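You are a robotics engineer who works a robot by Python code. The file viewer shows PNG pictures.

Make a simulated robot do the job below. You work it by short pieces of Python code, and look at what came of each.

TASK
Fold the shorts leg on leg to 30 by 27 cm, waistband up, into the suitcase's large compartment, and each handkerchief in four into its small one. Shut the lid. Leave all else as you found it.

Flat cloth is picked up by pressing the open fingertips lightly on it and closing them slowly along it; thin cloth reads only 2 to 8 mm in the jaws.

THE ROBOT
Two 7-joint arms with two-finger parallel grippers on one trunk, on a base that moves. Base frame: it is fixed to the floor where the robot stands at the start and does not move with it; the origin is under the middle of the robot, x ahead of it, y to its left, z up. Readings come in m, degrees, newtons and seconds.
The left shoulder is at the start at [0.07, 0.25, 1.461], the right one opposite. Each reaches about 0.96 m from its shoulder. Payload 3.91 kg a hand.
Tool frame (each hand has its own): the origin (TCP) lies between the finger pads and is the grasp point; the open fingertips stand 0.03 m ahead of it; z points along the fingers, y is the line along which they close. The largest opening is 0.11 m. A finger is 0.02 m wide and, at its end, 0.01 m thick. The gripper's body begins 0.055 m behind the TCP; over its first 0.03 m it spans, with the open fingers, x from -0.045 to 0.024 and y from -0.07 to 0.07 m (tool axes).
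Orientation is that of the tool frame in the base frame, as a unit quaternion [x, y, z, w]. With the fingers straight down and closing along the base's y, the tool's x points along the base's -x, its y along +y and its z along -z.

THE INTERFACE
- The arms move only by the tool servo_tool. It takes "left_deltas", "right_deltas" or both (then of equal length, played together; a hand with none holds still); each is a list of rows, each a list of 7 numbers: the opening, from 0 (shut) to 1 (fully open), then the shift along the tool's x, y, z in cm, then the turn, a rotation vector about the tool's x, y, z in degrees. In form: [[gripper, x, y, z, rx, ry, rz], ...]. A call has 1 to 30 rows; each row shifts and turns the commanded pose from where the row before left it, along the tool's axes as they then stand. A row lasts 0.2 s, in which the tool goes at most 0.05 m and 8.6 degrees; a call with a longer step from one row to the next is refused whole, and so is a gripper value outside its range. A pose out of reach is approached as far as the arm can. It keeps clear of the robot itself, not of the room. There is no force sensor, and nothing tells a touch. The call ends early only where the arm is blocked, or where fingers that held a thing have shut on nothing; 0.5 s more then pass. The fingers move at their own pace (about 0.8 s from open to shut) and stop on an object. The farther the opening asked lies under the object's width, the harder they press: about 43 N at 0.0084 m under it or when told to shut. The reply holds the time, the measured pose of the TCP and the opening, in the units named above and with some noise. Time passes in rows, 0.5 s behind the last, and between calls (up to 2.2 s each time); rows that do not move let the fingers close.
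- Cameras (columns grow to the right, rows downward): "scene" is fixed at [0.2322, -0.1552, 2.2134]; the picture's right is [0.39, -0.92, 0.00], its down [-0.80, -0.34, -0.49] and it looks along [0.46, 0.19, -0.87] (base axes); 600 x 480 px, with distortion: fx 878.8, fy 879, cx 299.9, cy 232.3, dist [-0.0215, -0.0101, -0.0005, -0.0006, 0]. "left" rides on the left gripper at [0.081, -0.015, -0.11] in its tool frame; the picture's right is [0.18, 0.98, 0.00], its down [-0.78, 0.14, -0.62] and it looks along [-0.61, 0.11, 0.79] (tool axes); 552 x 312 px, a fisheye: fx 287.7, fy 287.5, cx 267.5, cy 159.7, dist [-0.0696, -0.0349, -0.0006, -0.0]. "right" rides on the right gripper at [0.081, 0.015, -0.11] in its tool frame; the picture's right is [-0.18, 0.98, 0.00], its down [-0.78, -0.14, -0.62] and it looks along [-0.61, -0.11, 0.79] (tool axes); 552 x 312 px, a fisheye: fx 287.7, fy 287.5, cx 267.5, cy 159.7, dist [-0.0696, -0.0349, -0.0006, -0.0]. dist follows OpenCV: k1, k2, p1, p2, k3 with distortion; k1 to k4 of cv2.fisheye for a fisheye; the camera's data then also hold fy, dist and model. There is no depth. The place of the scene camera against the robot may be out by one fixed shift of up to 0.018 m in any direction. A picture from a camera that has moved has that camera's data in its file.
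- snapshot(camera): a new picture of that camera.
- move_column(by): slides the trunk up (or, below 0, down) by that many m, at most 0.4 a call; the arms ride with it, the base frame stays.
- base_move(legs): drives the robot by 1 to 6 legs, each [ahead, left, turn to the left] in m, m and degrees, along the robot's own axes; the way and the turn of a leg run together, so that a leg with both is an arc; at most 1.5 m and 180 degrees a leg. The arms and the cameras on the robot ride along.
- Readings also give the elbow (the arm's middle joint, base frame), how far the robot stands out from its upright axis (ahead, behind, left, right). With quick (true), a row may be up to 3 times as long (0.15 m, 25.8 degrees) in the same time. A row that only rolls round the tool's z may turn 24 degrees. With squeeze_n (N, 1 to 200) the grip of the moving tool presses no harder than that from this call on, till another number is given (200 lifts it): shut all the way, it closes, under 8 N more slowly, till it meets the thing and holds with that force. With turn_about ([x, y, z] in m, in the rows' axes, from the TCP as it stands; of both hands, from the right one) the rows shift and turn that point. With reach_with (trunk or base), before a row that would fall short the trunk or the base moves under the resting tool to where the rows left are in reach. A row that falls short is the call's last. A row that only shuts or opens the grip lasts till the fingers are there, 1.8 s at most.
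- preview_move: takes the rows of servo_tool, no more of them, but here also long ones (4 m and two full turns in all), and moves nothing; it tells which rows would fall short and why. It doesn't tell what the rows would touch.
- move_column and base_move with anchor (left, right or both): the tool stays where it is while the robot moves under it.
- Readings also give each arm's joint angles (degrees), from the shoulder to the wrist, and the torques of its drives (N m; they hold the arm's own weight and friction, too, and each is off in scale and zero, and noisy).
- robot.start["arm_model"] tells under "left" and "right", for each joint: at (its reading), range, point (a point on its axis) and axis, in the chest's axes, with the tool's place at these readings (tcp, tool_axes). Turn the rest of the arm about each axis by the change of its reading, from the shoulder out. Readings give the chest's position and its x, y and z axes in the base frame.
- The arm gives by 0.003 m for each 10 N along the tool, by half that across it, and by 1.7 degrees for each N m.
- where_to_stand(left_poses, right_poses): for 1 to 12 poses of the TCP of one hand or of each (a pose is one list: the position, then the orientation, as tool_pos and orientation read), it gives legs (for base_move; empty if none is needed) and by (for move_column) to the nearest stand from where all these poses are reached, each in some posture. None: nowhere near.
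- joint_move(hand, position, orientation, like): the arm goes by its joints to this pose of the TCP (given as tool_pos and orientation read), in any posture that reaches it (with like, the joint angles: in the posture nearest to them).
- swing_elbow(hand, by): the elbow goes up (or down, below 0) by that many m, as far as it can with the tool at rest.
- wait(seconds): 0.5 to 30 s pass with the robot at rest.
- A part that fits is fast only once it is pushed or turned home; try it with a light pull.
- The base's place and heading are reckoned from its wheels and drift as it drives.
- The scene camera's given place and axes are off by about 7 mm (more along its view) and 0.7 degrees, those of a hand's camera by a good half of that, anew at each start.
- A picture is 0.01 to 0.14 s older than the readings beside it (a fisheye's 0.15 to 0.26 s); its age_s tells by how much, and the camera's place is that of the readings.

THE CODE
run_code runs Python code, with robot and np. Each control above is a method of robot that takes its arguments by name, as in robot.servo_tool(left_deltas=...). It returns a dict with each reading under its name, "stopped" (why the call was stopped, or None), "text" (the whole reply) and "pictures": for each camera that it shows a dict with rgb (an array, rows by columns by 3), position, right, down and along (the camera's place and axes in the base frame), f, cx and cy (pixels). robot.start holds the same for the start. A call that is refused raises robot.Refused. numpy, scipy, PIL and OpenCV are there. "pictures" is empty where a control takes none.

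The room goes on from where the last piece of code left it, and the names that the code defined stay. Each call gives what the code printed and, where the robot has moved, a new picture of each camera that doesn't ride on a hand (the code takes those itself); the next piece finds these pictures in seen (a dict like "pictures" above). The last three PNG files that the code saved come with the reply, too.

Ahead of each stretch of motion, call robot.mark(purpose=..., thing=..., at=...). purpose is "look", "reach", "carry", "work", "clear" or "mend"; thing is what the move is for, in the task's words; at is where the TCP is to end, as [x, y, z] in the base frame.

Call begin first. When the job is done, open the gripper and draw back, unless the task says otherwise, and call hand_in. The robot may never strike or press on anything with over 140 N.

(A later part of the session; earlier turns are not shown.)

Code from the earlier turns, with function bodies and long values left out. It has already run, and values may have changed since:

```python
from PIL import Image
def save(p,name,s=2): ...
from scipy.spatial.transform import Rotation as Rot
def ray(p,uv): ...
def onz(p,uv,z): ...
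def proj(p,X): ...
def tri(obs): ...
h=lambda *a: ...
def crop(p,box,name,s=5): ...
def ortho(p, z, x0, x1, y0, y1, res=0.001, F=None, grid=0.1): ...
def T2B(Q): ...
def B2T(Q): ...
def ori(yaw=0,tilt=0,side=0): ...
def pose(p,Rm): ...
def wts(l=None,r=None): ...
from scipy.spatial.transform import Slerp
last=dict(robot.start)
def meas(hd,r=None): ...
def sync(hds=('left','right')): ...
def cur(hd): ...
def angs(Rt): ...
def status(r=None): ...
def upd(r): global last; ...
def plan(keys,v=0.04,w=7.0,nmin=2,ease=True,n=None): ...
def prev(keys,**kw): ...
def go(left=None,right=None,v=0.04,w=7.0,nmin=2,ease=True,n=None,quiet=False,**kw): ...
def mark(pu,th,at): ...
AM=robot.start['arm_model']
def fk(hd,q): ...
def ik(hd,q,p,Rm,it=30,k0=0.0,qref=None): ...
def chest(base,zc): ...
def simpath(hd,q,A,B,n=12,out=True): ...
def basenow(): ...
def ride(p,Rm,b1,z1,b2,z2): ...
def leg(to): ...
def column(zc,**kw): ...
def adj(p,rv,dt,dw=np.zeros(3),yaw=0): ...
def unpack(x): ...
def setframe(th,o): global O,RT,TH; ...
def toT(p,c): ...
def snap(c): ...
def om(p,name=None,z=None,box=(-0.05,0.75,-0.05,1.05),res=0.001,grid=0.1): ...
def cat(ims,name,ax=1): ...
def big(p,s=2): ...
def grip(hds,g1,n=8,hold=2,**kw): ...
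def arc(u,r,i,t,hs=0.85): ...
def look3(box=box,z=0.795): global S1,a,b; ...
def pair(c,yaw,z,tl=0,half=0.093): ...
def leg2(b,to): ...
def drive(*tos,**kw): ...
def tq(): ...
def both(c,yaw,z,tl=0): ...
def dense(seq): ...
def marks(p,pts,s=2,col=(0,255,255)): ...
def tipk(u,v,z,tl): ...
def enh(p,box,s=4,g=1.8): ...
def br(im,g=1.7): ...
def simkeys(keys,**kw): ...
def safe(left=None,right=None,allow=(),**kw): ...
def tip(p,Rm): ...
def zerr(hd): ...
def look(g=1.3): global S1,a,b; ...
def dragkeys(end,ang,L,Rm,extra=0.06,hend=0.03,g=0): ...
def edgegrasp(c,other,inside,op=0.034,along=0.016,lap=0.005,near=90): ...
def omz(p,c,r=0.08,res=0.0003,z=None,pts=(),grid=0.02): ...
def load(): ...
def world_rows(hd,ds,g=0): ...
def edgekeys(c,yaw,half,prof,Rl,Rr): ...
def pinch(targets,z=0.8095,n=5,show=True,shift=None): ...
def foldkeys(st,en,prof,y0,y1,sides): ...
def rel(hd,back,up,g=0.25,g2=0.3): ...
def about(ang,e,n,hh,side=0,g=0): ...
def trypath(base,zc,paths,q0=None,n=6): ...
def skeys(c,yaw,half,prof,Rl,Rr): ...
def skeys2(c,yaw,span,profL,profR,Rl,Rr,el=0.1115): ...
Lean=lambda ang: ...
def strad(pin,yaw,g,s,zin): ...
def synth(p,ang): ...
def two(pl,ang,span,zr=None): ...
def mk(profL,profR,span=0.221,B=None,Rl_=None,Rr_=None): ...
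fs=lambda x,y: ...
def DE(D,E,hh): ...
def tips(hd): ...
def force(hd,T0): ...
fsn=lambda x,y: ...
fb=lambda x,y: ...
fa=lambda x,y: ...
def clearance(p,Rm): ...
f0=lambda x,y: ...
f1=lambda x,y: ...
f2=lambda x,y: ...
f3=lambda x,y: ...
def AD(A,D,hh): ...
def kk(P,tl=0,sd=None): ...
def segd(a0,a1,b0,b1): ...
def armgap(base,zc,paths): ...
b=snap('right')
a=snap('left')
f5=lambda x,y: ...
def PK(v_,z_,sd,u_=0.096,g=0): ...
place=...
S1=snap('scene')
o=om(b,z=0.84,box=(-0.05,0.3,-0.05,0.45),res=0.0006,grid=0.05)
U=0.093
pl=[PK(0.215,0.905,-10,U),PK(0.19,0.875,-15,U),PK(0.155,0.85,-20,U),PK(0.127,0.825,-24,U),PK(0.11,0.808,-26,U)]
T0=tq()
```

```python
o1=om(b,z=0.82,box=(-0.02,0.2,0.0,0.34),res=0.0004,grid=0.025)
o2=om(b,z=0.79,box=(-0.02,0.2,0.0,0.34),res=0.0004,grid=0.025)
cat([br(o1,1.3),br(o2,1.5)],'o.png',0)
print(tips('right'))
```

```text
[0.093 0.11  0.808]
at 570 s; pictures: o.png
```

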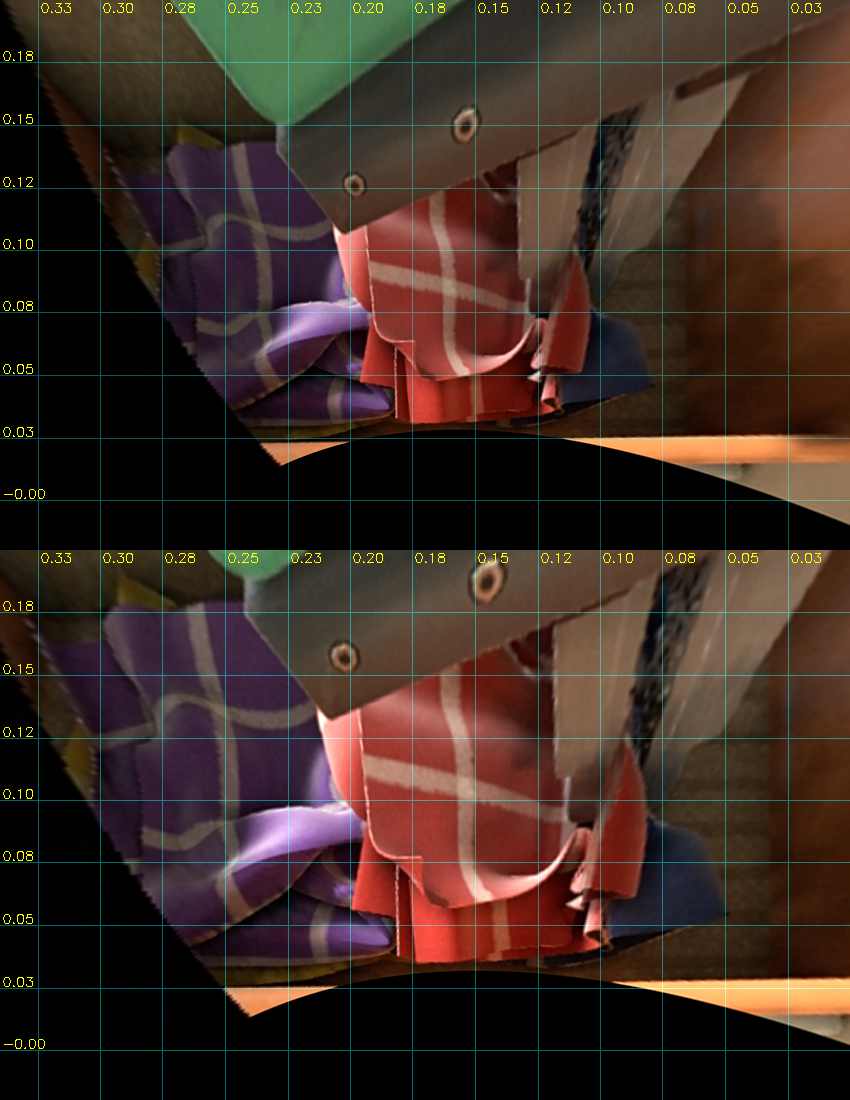

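```python
ok=safe(right=[PK(0.096,0.805,-25,U)],allow=('case',),v=0.008,w=3,quiet=True)
out=[PK(0.089,0.818,-23,U,0.45),PK(0.095,0.86,-21,U,0.45),PK(0.125,0.93,-15,U+0.01,0.45)]
mark('clear','blue and red handkerchiefs',list(out[-1][0]))
if ok:
    ok=safe(right=out[:1],allow=('case',),n=6,ease=False,quiet=True)
    ok=safe(right=out[1:],allow=('case',),v=0.02,w=3)
look(1.4)
Image.fromarray(br(big(S1),1.3)).save('s.png')
```

```text
4 rows: every row is in reach
6 rows: every row is in reach
8 rows: every row is in reach
left T [0.2345 0.6037 0.9601] ang [39.3  0.1 -3. ] err mm [ 0.4 -0.2 -0.5] grip 0.065 elbow [0.4  0.91 1.29] q [79.7, 64.1, -113.0, 132.1, -119.6, 69.3, -15.5]
right T [0.1038 0.1326 0.9587] ang [ -0.2   0.1 -15.2] err mm [ 0.8 -0.2 -0.3] grip 0.05 elbow [-0.24  0.13  1.28] q [83.8, 22.8, -108.8, 83.4, 70.7, -72.0, 17.7]
base [-0.2263  0.7239] -50.1 chest z 1.3289 out [0.71, 0.29, 0.68, 0.47] t 574.5 stopped None
at 574 s; pictures: scene, a.png, s.png
```

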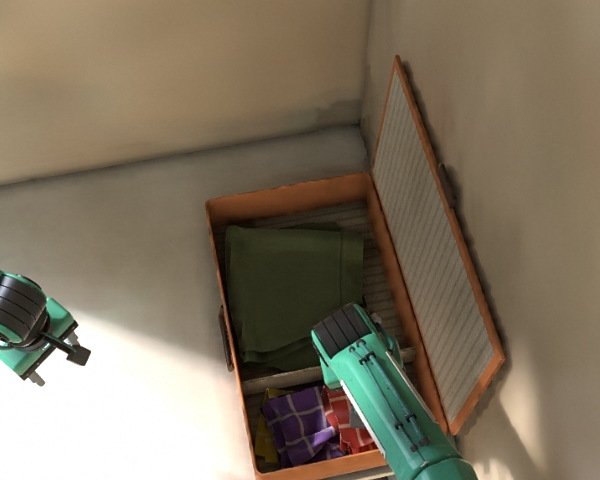

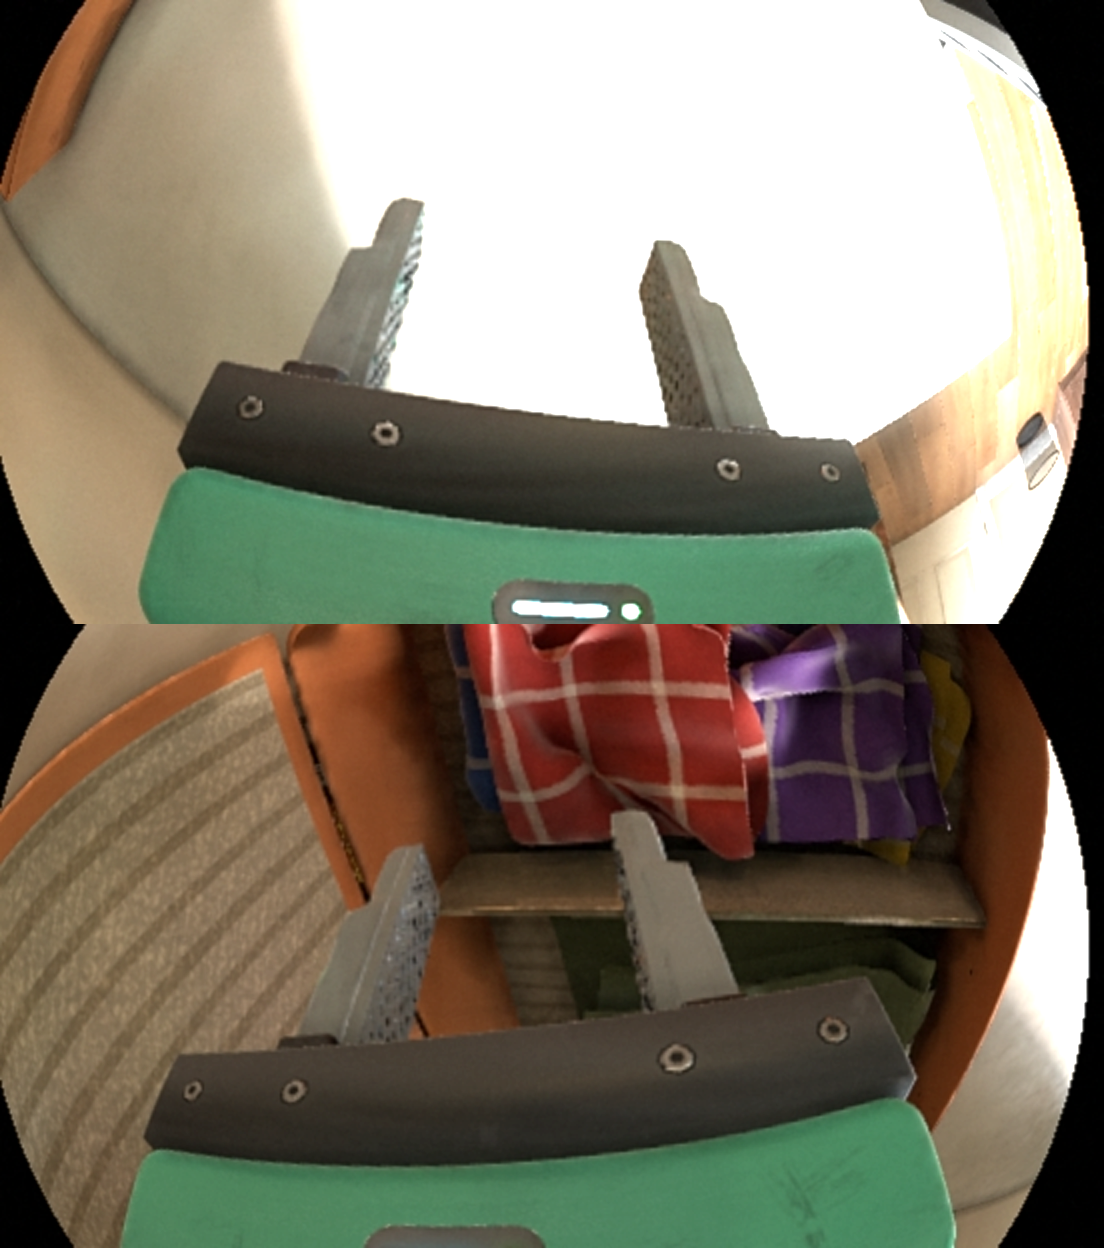

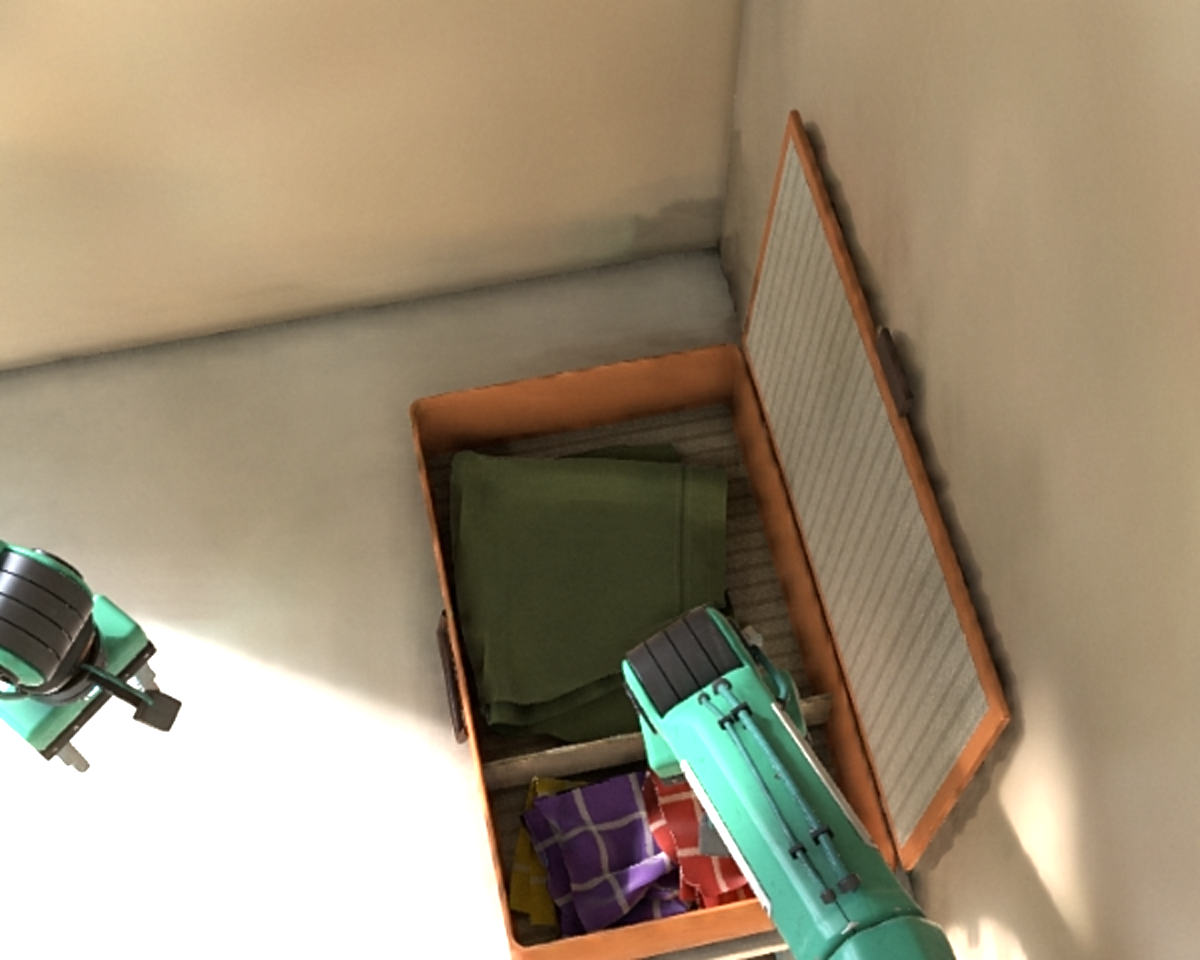

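```python
o1=om(b,z=0.812,box=(0.0,0.2,0.0,0.34),res=0.0004,grid=0.025)
o2=om(S1,z=0.812,box=(0.0,0.2,0.0,0.34),res=0.0004,grid=0.025)
cat([br(o1,1.5),br(o2,1.8)],'o.png',0)
cat([enh(S1,(415,145,480,230),10,1.6),enh(S1,(440,330,520,445),8,1.4)],'z.png')
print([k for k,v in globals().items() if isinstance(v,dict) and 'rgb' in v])
```

```text
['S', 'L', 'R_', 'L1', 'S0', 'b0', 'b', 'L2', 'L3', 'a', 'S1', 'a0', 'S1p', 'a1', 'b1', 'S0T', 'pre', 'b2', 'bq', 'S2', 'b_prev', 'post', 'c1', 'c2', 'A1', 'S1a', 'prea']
at 574 s; pictures: o.png, z.png
```

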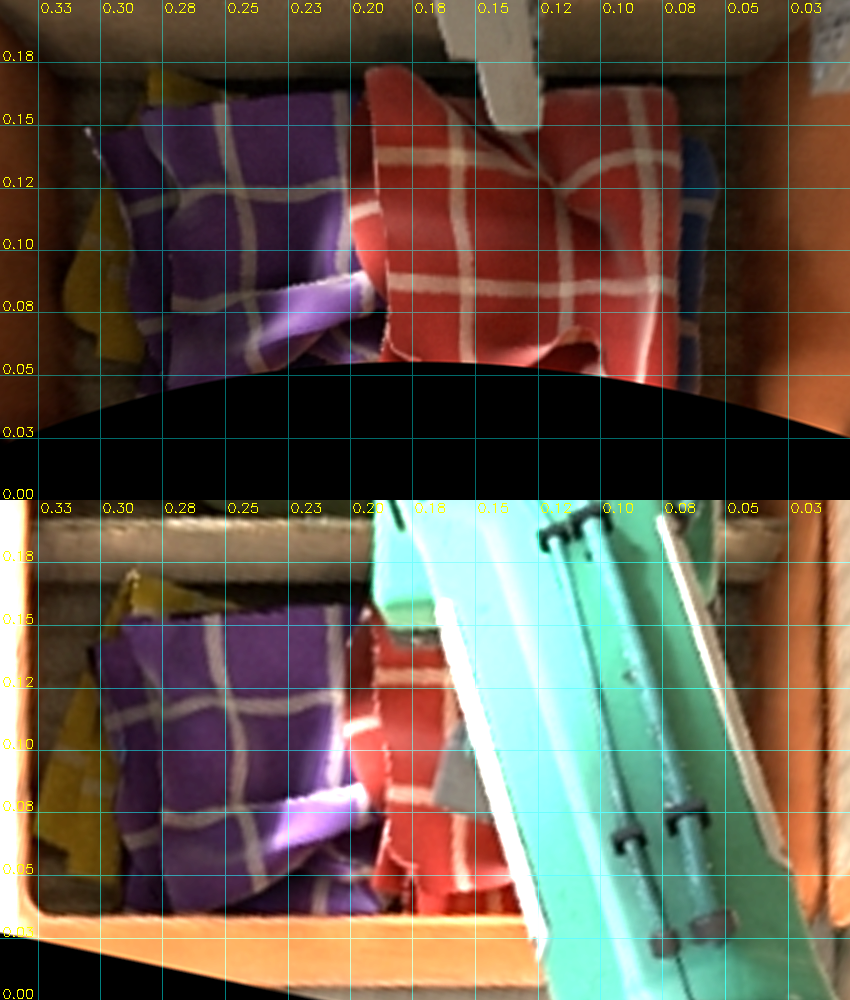

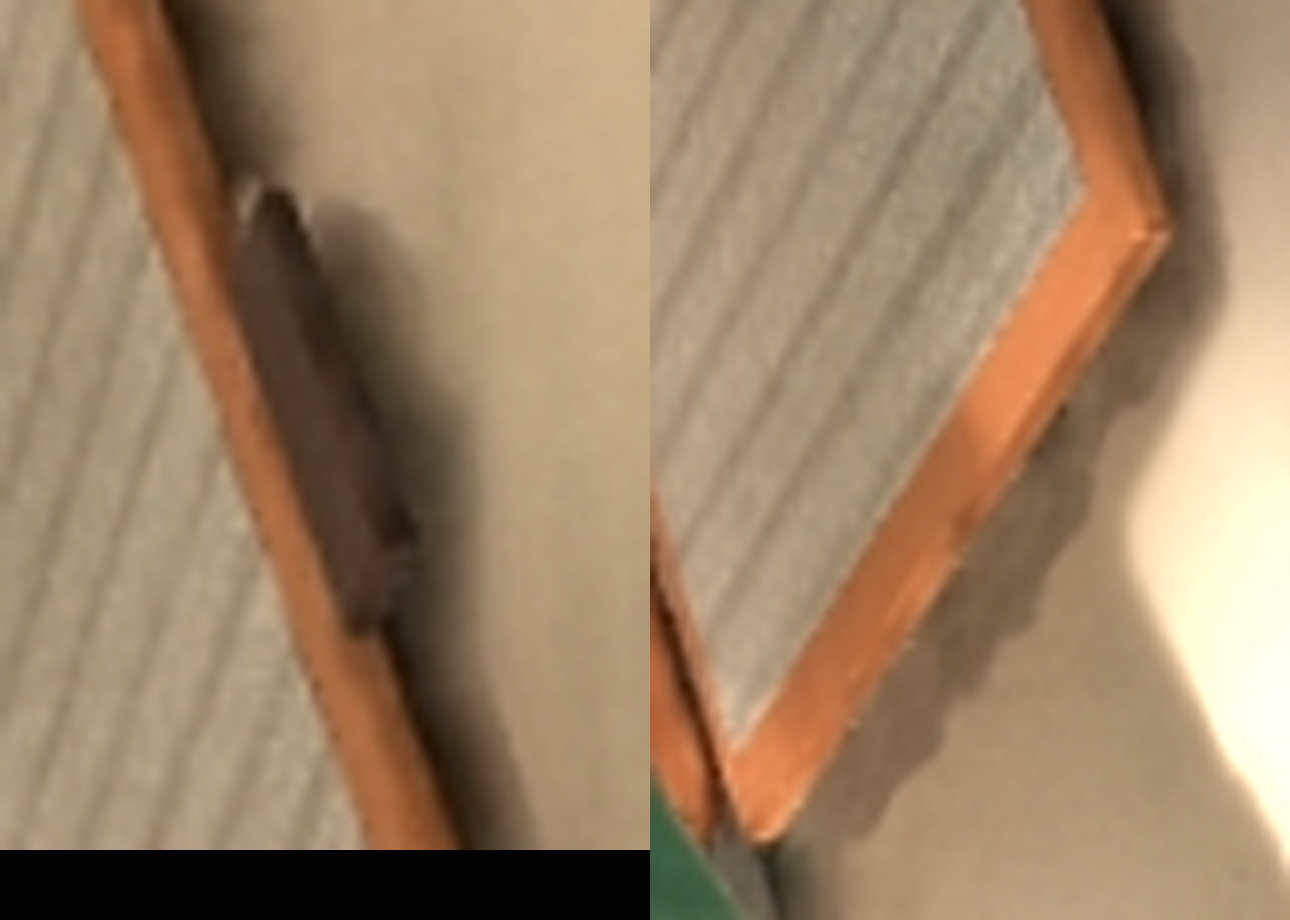

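```python
o=om(S1,z=0.80,box=(0.0,0.55,-0.02,0.38),res=0.0006,grid=0.05); Image.fromarray(br(o,1.8)).save('o.png')
cat([enh(b,(120,0,240,220),4,1.5),enh(S1,(360,150,470,445),3,1.6)],'z.png')
print(S1['position'],b['position'])
for nm,uv in dict(nt=(502.5,358.5),ft=(396.5,56),tabn_base=(450.5,208),tabn_top=(454.5,200),tabf_base=(438.5,170.5),tabf_top=(441.5,163.5)).items():
    print(nm,[onz(S1,np.array([uv],float),z)[0].round(3).tolist() for z in (1.17,1.19,1.21)])
for nm,uv in dict(nb=(452.5,434),fb=(372,172)).items():
    print(nm,[onz(S1,np.array([uv],float),z)[0].round(3).tolist() for z in (0.875,0.885)])
```

```text
[-0.3321  0.3297  2.2156] [0.0259 0.177  1.0593]
nt [[0.019, -0.001, 1.17], [0.012, 0.005, 1.19], [0.005, 0.011, 1.21]]
ft [[0.529, 0.0, 1.17], [0.512, 0.006, 1.19], [0.496, 0.013, 1.21]]
tabn_base [[0.247, -0.002, 1.17], [0.236, 0.005, 1.19], [0.225, 0.011, 1.21]]
tabn_top [[0.258, -0.011, 1.17], [0.247, -0.004, 1.19], [0.236, 0.002, 1.21]]
tabf_base [[0.311, -0.003, 1.17], [0.298, 0.003, 1.19], [0.286, 0.01, 1.21]]
tabf_top [[0.321, -0.011, 1.17], [0.309, -0.004, 1.19], [0.296, 0.002, 1.21]]
nb [[0.015, 0.021, 0.875], [0.012, 0.023, 0.885]]
fb [[0.514, 0.023, 0.875], [0.508, 0.025, 0.885]]
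at 574 s; pictures: o.png, z.png
```

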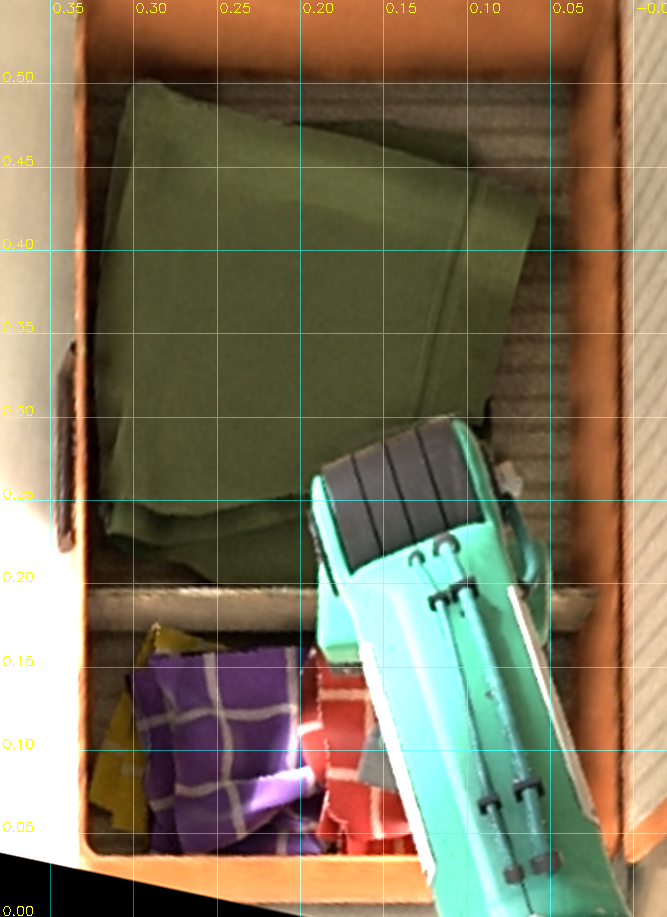

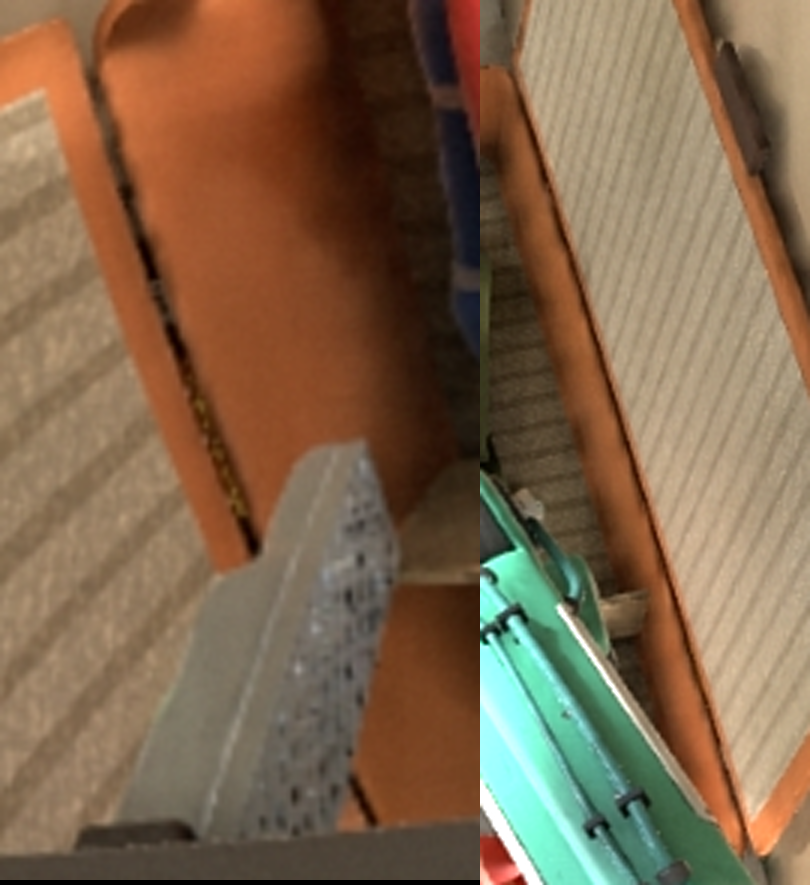

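```python
HV,HZ=0.028,0.881
def LR(phi,top=True): return ori(90,-(90-phi)) if top else ori(-90,90-phi)
def LKp(gv,gz,phi,g,d=0.008,u=0.264,top=True):
    R_=LR(phi,top); return (tip(np.array([u,gv,gz])+d*R_[:,2],R_),R_,g)
print(LR(35).round(2))
G=np.array([0.0,1.203]); Rg=np.hypot(G[0]-HV,G[1]-HZ); th0=np.degrees(np.arctan2(G[1]-HZ,G[0]-HV)); print(Rg,th0)
for top in (True,False):
  for p0,p1 in ((35,5),(35,20),(25,10)):
    ks=[LKp(0.25,1.2,55,0.9,top=top),LKp(0.08,1.25,p0,0.9,top=top)]
    for s in np.linspace(0,1,7):
        th=np.radians(th0*(1-s)+s*0.7); ks.append(LKp(HV+Rg*np.cos(th),HZ+Rg*np.sin(th),p0+(p1-p0)*s,0.5,top=top))
    print(top,p0,p1,trypath(basenow(),1.329,{'left':ks}),simkeys({'left':ks}))
for p,y in (((-0.12,0.30,1.0),-20),((-0.13,0.27,1.0),-10),((-0.12,0.25,1.02),0)):
    R_=ori(y); ks=[(tip([0.05,0.19,0.99],ori(y/2,0,-7)),ori(y/2,0,-7),0.45),(tip(p,R_),R_,0.45)]
    print(p,trypath(basenow(),1.329,{'right':ks}),simkeys({'right':ks}))
```

```text
[[-0.   -1.   -0.  ]
 [-0.57  0.   -0.82]
 [ 0.82  0.   -0.57]]
0.32321509865722553 94.96974072811031
True 35 5 {'left': (np.float64(0.0), 1, 5, np.float64(0.54))} {'left': {'minv': np.float64(0.548), 'minz': np.float64(1.01), 'err': np.float64(0.0), 'q': [12.0, 36.0, -45.0, 91.0, -163.0, -10.0, 17.0], 'bad': []}}
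True 35 20 {'left': (np.float64(0.0), 1, 5, np.float64(0.54))} {'left': {'minv': np.float64(0.549), 'minz': np.float64(1.043), 'err': np.float64(0.0), 'q': [19.0, 42.0, -53.0, 98.0, -162.0, 10.0, 24.0], 'bad': []}}
True 25 10 {'left': (np.float64(0.0), 1, 5, np.float64(0.56))} {'left': {'minv': np.float64(0.567), 'minz': np.float64(1.019), 'err': np.float64(0.0), 'q': [13.0, 38.0, -47.0, 94.0, -162.0, -3.0, 19.0], 'bad': []}}
False 35 5 {'left': (np.float64(0.0), 1, 5, np.float64(0.54))} {'left': {'minv': np.float64(0.548), 'minz': np.float64(1.01), 'err': np.float64(0.0), 'q': [12.0, 37.0, -45.0, 91.0, -162.0, -10.0, -163.0], 'bad': []}}
False 35 20 {'left': (np.float64(0.0), 1, 5, np.float64(0.54))} {'left': {'minv': np.float64(0.55), 'minz': np.float64(1.043), 'err': np.float64(0.0), 'q': [19.0, 42.0, -53.0, 98.0, -162.0, 10.0, -156.0], 'bad': []}}
False 25 10 {'left': (np.float64(0.0), 1, 5, np.float64(0.56))} {'left': {'minv': np.float64(0.565), 'minz': np.float64(1.019), 'err': np.float64(0.0), 'q': [13.0, 38.0, -47.0, 94.0, -163.0, -3.0, -161.0], 'bad': []}}
(-0.12, 0.3, 1.0) {'right': (np.float64(0.0), 12, 4, np.float64(0.11))} {'right': {'minv': np.float64(0.114), 'minz': np.float64(1.284), 'err': np.float64(0.0), 'q': [86.0, 50.0, -106.0, 132.0, 75.0, -77.0, 53.0], 'bad': []}}
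(-0.13, 0.27, 1.0) {'right': (np.float64(0.0), 14, 4, np.float64(0.11))} {'right': {'minv': np.float64(0.114), 'minz': np.float64(1.285), 'err': np.float64(0.0), 'q': [87.0, 54.0, -107.0, 130.0, 76.0, -76.0, 37.0], 'bad': []}}
(-0.12, 0.25, 1.02) {'right': (np.float64(0.0), 17, 4, np.float64(0.11))} {'right': {'minv': np.float64(0.114), 'minz': np.float64(1.285), 'err': np.float64(0.0), 'q': [90.0, 54.0, -106.0, 127.0, 80.0, -77.0, 24.0], 'bad': []}}
at 574 s; pictures: none, as the robot has not moved
```

```python
def traj(hd,ks,base=None,zc=None,n=3,q0=None,show=True):
    base=basenow() if base is None else base; zc=last['chest position'][2] if zc is None else zc
    c,Rc=chest(base,zc); q=np.array(last[hd+'_joint angles'] if q0 is None else q0,float)
    seq=[cur(hd)]+list(ks); q,e=ik(hd,q,Rc.T@(seq[0][0]-c),Rc.T@seq[0][1],it=40); Q=[]
    for A,B in zip(seq[:-1],seq[1:]):
        sl=Slerp([0,1],Rot.from_matrix([A[1],B[1]]))
        for t in np.linspace(0,1,9)[1:]:
            q,e=ik(hd,q,Rc.T@(A[0]*(1-t)+B[0]*t-c),Rc.T@sl(t).as_matrix(),it=15)
        el=Rc@fk(hd,q)[2][3]+c; wr=Rc@fk(hd,q)[2][5]+c; Q.append(q.copy())
        if show: print(q.round(0),'el',el.round(2),'wr',wr.round(2),round(e,4))
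    return Q
def lidkeys(p0,p1,top=True,n=7):
    ks=[LKp(0.25,1.2,55,0.9,top=top),LKp(0.08,1.25,p0,0.9,top=top)]
    for s in np.linspace(0,1,n):
        th=np.radians(th0*(1-s)+s*0.7); ks.append(LKp(HV+Rg*np.cos(th),HZ+Rg*np.sin(th),p0+(p1-p0)*s,0.5,top=top))
    return ks
traj('left',lidkeys(35,20)); print()
traj('left',lidkeys(45,45)); print()
print(AM['left']['range'])
r=prev({'left':lidkeys(35,20)},v=0.049,w=8.4,ease=False)
```

```text
[  93.   36.  -88.   99. -101.   62.   26.] el [0.39 0.72 1.35] wr [0.26 0.37 1.37] 0.0
[  90.   20.  -84.   75. -110.   43.   22.] el [0.34 0.61 1.33] wr [0.26 0.25 1.37] 0.0
[  87.    6.  -84.   52. -104.   38.    9.] el [0.28 0.54 1.31] wr [0.26 0.17 1.32] 0.0
[  86.   22.  -86.   78. -117.   38.   27.] el [0.35 0.63 1.3 ] wr [0.26 0.27 1.31] 0.0
[  80.   34.  -85.   96. -130.   37.   38.] el [0.38 0.71 1.27] wr [0.26 0.36 1.28] 0.0
[  71.   43.  -83.  107. -143.   34.   45.] el [0.39 0.78 1.23] wr [0.26 0.43 1.22] 0.0
[  57.   50.  -79.  112. -159.   28.   50.] el [0.38 0.84 1.19] wr [0.26 0.49 1.14] 0.0
[  33.   48.  -61.  109. -163.   21.   37.] el [0.33 0.9  1.1 ] wr [0.26 0.53 1.05] 0.0
[  19.   42.  -53.   98. -163.   10.   25.] el [0.28 0.91 1.04] wr [0.26 0.55 0.96] 0.0

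[  93.   36.  -88.   99. -101.   62.   26.] el [0.39 0.72 1.35] wr [0.26 0.37 1.37] 0.0
[  93.   16.  -85.   68. -101.   53.   16.] el [0.33 0.59 1.35] wr [0.26 0.23 1.4 ] 0.0
[ 89.   1. -83.  43. -97.  49.   2.] el [0.25 0.52 1.33] wr [0.26 0.15 1.35] 0.0
[  90.   17.  -87.   71. -104.   50.   18.] el [0.33 0.6  1.33] wr [0.26 0.24 1.35] 0.0
[  88.   30.  -89.   90. -111.   49.   28.] el [0.37 0.68 1.32] wr [0.26 0.32 1.32] 0.0
[  84.   39.  -91.  103. -119.   47.   34.] el [0.39 0.74 1.29] wr [0.26 0.39 1.27] 0.0
[  77.   46.  -93.  109. -129.   42.   38.] el [0.4  0.79 1.26] wr [0.26 0.45 1.2 ] 0.0
[  67.   49.  -94.  109. -140.   37.   41.] el [0.39 0.82 1.22] wr [0.26 0.49 1.12] 0.0
[  58.   47.  -94.  102. -151.   30.   44.] el [0.38 0.82 1.18] wr [0.26 0.5  1.03] 0.0

[[-66.0, 170.0], [-23.0, 147.0], [-147.0, 147.0], [2.0, 144.0], [-164.0, 164.0], [-115.0, 115.0], [-172.0, 172.0]]
31 rows: every row is in reach
at 574 s; pictures: scene
```

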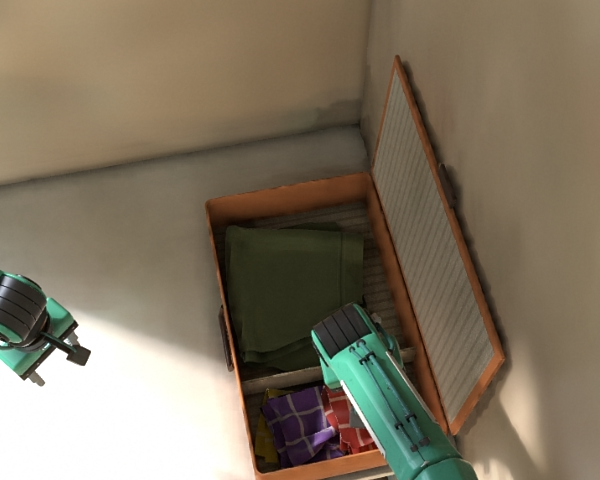

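```python
PH=38
def back(dist,g=0.85,gv=None,gz=None,u=0.264,phi=PH):
    gv=G[0] if gv is None else gv; gz=G[1] if gz is None else gz
    return LKp(gv+dist*np.cos(np.radians(phi)),gz+dist*np.sin(np.radians(phi)),phi,g,u=u)
Rm_=ori(70,-25)
L_=[(tip([0.255,0.36,1.13],Rm_),Rm_,0.75),back(0.10)]
R1=ori(-4,0,-7); R2=ori(-10)
Rr=[(tip([0.02,0.20,1.0],R1),R1,0.5),(tip([-0.10,0.28,1.0],R2),R2,0.55)]
print(simkeys({'left':L_,'right':Rr}))
mark('reach',"the suitcase lid's tab",list(L_[-1][0]))
ok=safe(left=L_,right=Rr,v=0.04,w=7)
look(1.2)
Image.fromarray(br(big(S1),1.3)).save('s.png')
```

```text
{'left': {'minv': np.float64(0.607), 'minz': np.float64(1.29), 'err': np.float64(0.0), 'q': [94.0, 18.0, -86.0, 72.0, -104.0, 46.0, 20.0], 'bad': []}, 'right': {'minv': np.float64(0.114), 'minz': np.float64(1.283), 'err': np.float64(0.0), 'q': [87.0, 49.0, -107.0, 127.0, 77.0, -76.0, 40.0], 'bad': []}}
17 rows: every row is in reach
left T [0.2643 0.0961 1.2776] ang [ 90.1 -52.1  -0.3] err mm [ 0.3 -0.1 -0.5] grip 0.0935 elbow [0.35 0.61 1.36] q [94.0, 19.9, -86.0, 76.0, -106.2, 46.6, 23.1]
right T [-0.0998  0.2795  1.0293] ang [-9.9  0.2 -0.1] err mm [ 0.2 -0.5 -0.7] grip 0.059 elbow [-0.42  0.11  1.31] q [87.3, 49.0, -106.6, 129.3, 76.1, -76.8, 41.9]
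base [-0.2263  0.7239] -50.1 chest z 1.3286 out [0.85, 0.29, 0.44, 0.62] t 579.0 stopped None
at 579 s; pictures: scene, a.png, s.png
```

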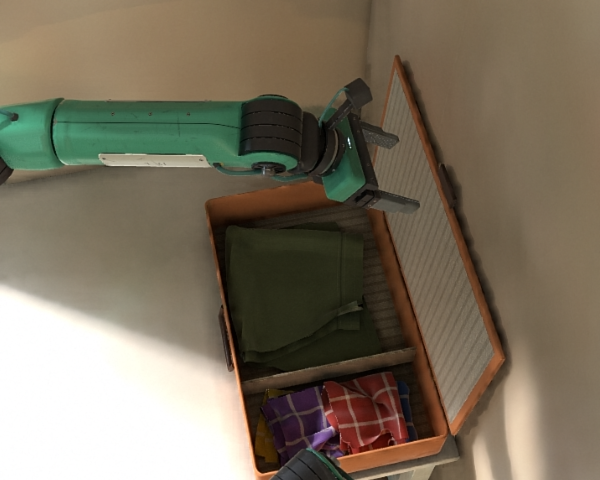

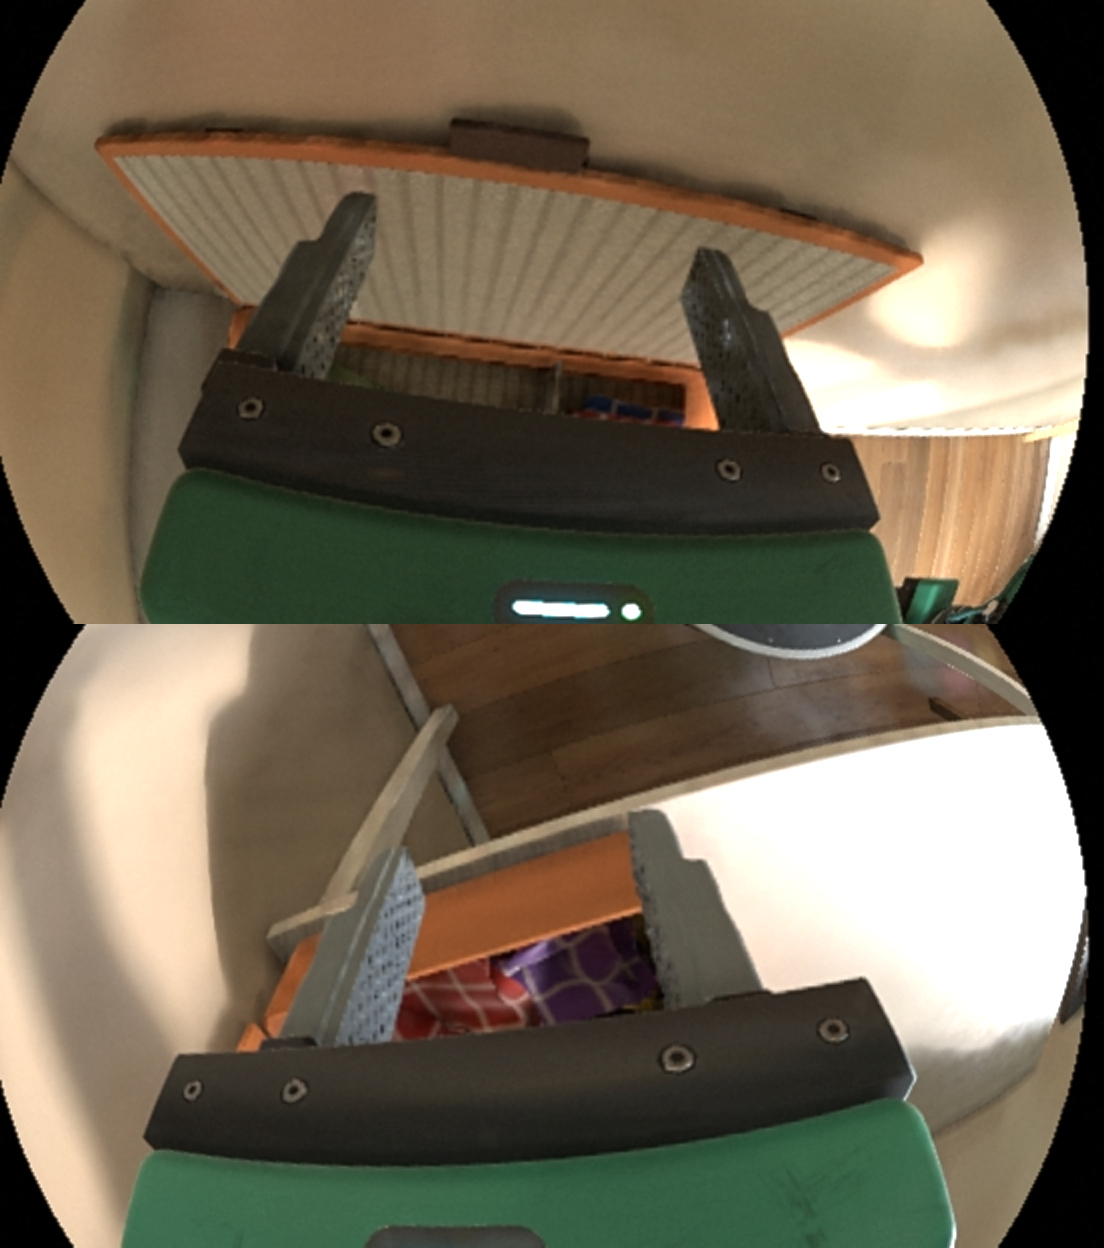

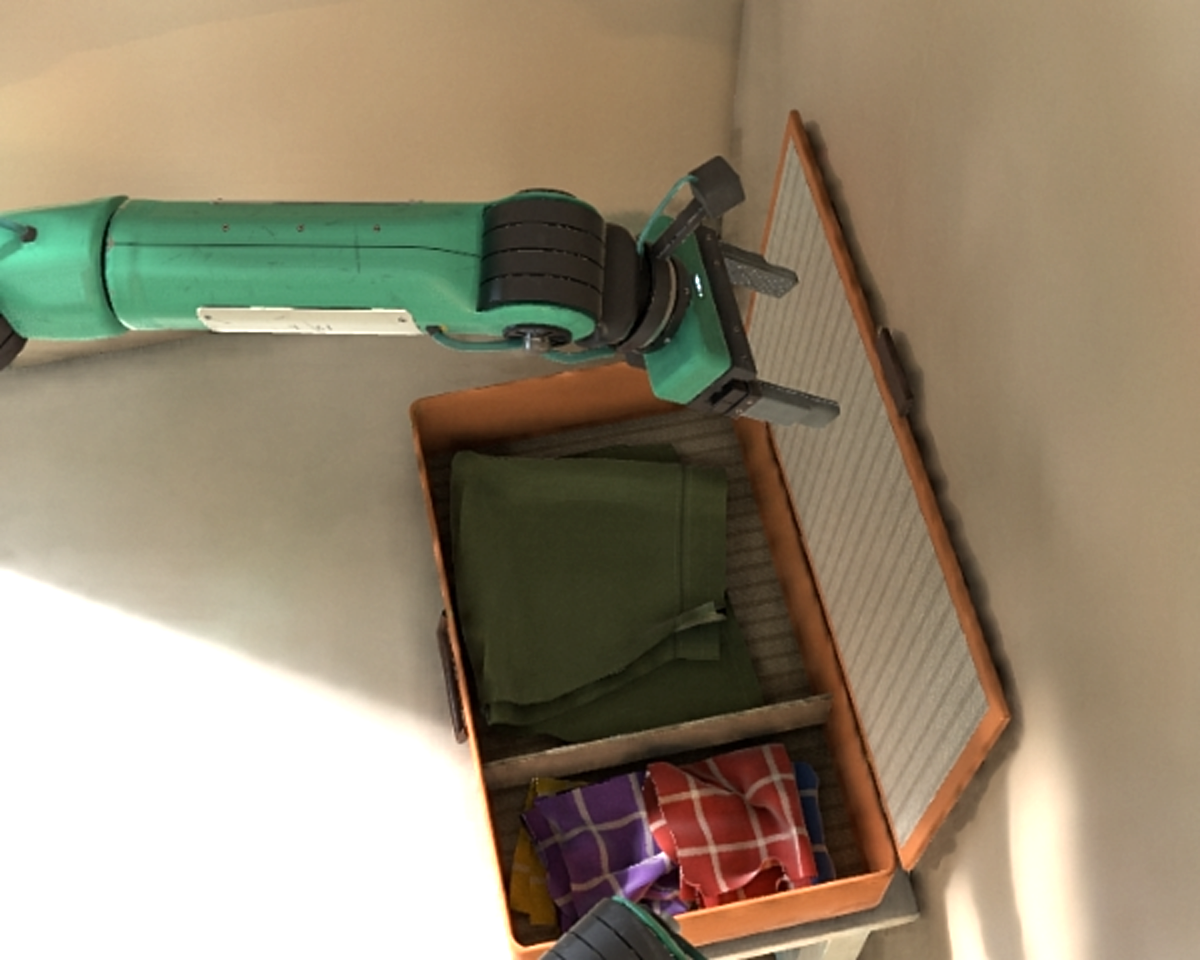

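```python
cat([enh(S1,(245,360,450,480),6,1.7),enh(b,(180,130,350,220),7,1.5)],'z.png',0)
cat([enh(a,(210,45,310,100),12,2.0),enh(a,(35,50,135,105),12,1.6)],'o.png',0)
LA1=a; SA1=S1
```

```text
at 579 s; pictures: z.png, o.png
```

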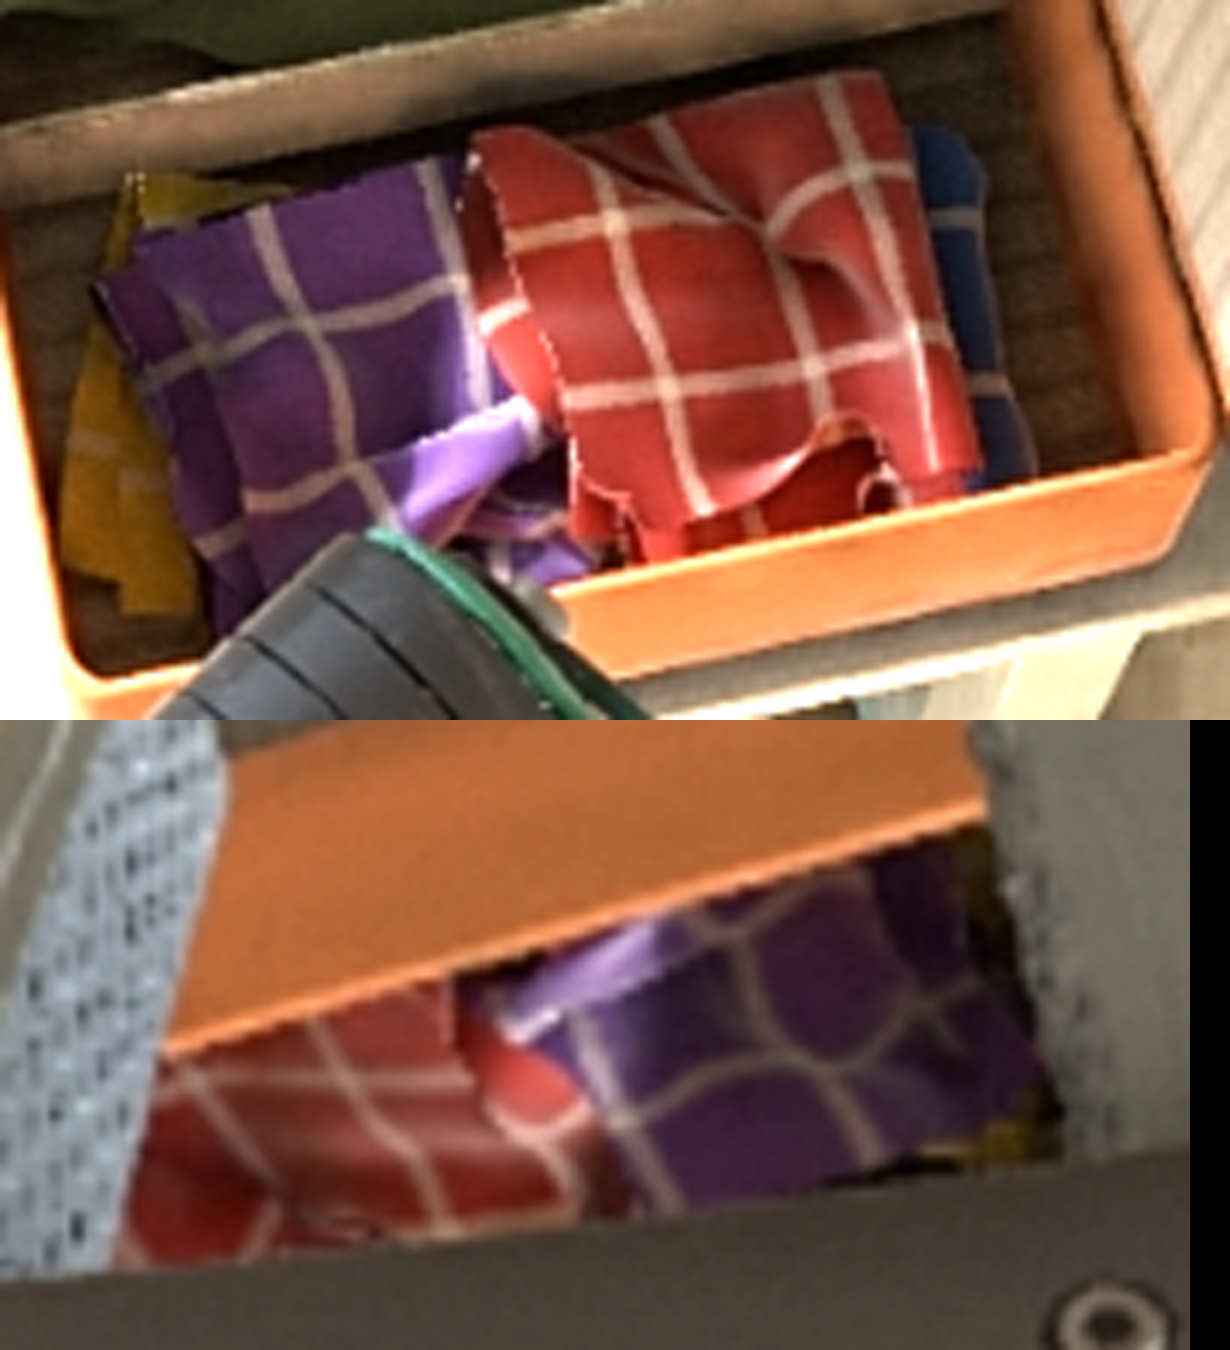

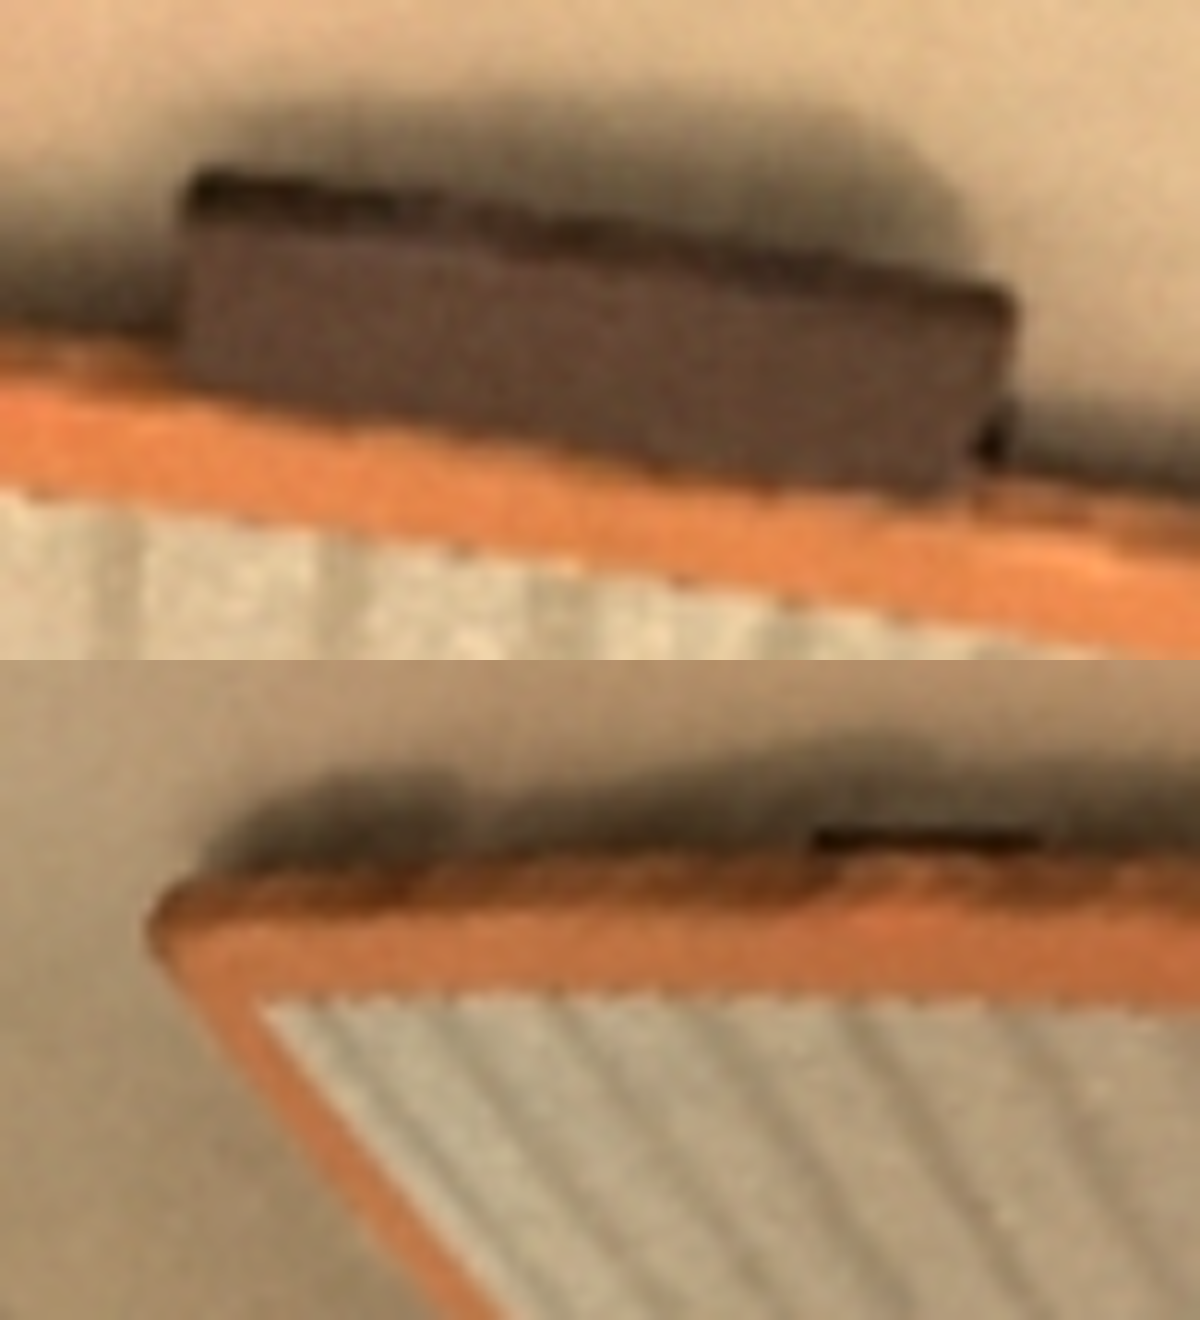

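```python
def Z(x,y,o,s): return (o[0]+x/s-0.5,o[1]+y/s-0.5)
oS=(245,360); oB=(180,130)
for nm,ps,pb in [('red x1',(670,385),(352,1078-720)),('red x2',(612,222),(437,1226-720)),('red x3',(815,372),(188,1077-720)),('pur x1',(352,470),(742,935-720)),('pur x2',(305,322),(815,1068-720)),('pur x3',(460,285),(622,1122-720)),('pur tip',(525,420),(520,1025-720))]:
    print(nm,tri([(S1,Z(*ps,oS,6)),(b,Z(*pb,oB,7))]))
oL=(210,45); oS2=(415,145)
for nm,pl_,ps in [('far base',(178,390),(232,265)),('far top',(185,215),(262,185)),('near base',(968,510),(352,635)),('near top',(1012,325),(388,555)),('near top back',(1010,288),(416,540))]:
    print(nm,tri([(a,Z(*pl_,oL,12)),(S1,Z(*ps,oS2,10))]))
print('far corner',tri([(a,Z(150,935-660,(35,50),12)),(S1,(395.5,56.5))]))
print('near corner',tri([(a,h(920,263)),(S1,(502,358.5))]))
print(a['position'])
```

```text
red x1 (array([0.0763, 0.157 , 0.827 ]), [array([0.2, 0.1]), array([0.3, 0.1])])
red x2 (array([0.1216, 0.1601, 0.8312]), [array([1.6, 0.6]), array([1.8, 0.4])])
red x3 (array([0.075 , 0.1155, 0.8139]), [array([0.5, 0.3]), array([0.6, 0.2])])
pur x1 (array([0.0743, 0.2448, 0.8172]), [array([0.5, 0. ]), array([ 0.6, -0. ])])
pur x2 (array([0.1187, 0.2481, 0.8128]), [array([ 0.7, -0. ]), array([ 0.8, -0.1])])
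pur x3 (array([0.1191, 0.2038, 0.8143]), [array([1.1, 0.2]), array([1.2, 0.1])])
pur tip (array([0.075 , 0.1967, 0.8264]), [array([0.7, 0.2]), array([0.8, 0.1])])
far base (array([0.3045, 0.0014, 1.1788]), [array([-0.1, -0.3]), array([-0.2,  0.2])])
far top (array([ 0.3042, -0.0006,  1.2   ]), [array([0.2, 0.6]), array([ 0.2, -0.4])])
near base (array([0.2418, 0.0025, 1.1799]), [array([0. , 0.2]), array([ 0. , -0.1])])
near top (array([ 0.2427, -0.001 ,  1.2002]), [array([0.4, 1.7]), array([ 0.8, -0.8])])
near top back (array([ 0.2434, -0.0045,  1.2009]), [array([0.2, 1. ]), array([ 0.4, -0.5])])
far corner (array([0.5076, 0.0145, 1.2006]), [array([ 3.3, -2.3]), array([-2.8, -2. ])])
near corner (array([0.0163, 0.0021, 1.1777]), [array([ 0. , -0.4]), array([-0.4,  0.2])])
[0.2805 0.1356 1.4139]
at 579 s; pictures: none, as the robot has not moved
```

```python
cat([enh(a,(420,110,480,150),12,1.3),enh(a,(100,140,200,185),7,1.6)],'o.png',0)
fc=Z(152,930-660,(35,50),12); nc=h(921,262)
for z in (1.17,1.18,1.19):
    P=onz(a,np.array([fc,nc,Z(178,390,oL,12),Z(968,510,oL,12)]),z); print(z,P.round(4).tolist(),'lid width',round(np.linalg.norm(P[0]-P[1]),4))
    P=onz(S1,np.array([(395.5,56.5),(502,358.5),Z(232,265,oS2,10),Z(352,635,oS2,10)]),z); print('   scene',P.round(4).tolist(),round(np.linalg.norm(P[0]-P[1]),4))
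# hinge / rim in the left camera
for uv in [h(400,333),h(560,355),h(680,368),h(232,315),h(558,368)]:
    print(uv,onz(a,np.array([uv]),0.879).round(3),onz(a,np.array([uv]),0.84).round(3))
```

```text
1.17 [[0.5459, -0.0003, 1.17], [0.0065, -0.0027, 1.17], [0.3052, -0.0032, 1.17], [0.2402, -0.0033, 1.17]] lid width 0.5394
   scene [[0.5282, 0.0018, 1.17], [0.019, -0.0009, 1.17], [0.3101, -0.0017, 1.17], [0.2472, -0.0005, 1.17]] 0.5092
1.18 [[0.535, 0.0052, 1.18], [0.0177, 0.0029, 1.18], [0.3042, 0.0025, 1.18], [0.2419, 0.0024, 1.18]] lid width 0.5173
   scene [[0.52, 0.005, 1.18], [0.0157, 0.0023, 1.18], [0.304, 0.0015, 1.18], [0.2417, 0.0026, 1.18]] 0.5043
1.19 [[0.5241, 0.0108, 1.19], [0.0289, 0.0086, 1.19], [0.3032, 0.0082, 1.19], [0.2435, 0.0081, 1.19]] lid width 0.4952
   scene [[0.5118, 0.0081, 1.19], [0.0123, 0.0055, 1.19], [0.2979, 0.0047, 1.19], [0.2362, 0.0058, 1.19]] 0.4995
[199.75 166.25] [[0.35  0.029 0.879]] [[0.355 0.021 0.84 ]]
[279.75 177.25] [[0.196 0.029 0.879]] [[0.189 0.021 0.84 ]]
[339.75 183.75] [[0.072 0.026 0.879]] [[0.056 0.018 0.84 ]]
[115.75 157.25] [[0.531 0.037 0.879]] [[0.549 0.03  0.84 ]]
[278.75 183.75] [[0.196 0.042 0.879]] [[0.19  0.035 0.84 ]]
at 579 s; pictures: o.png
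```

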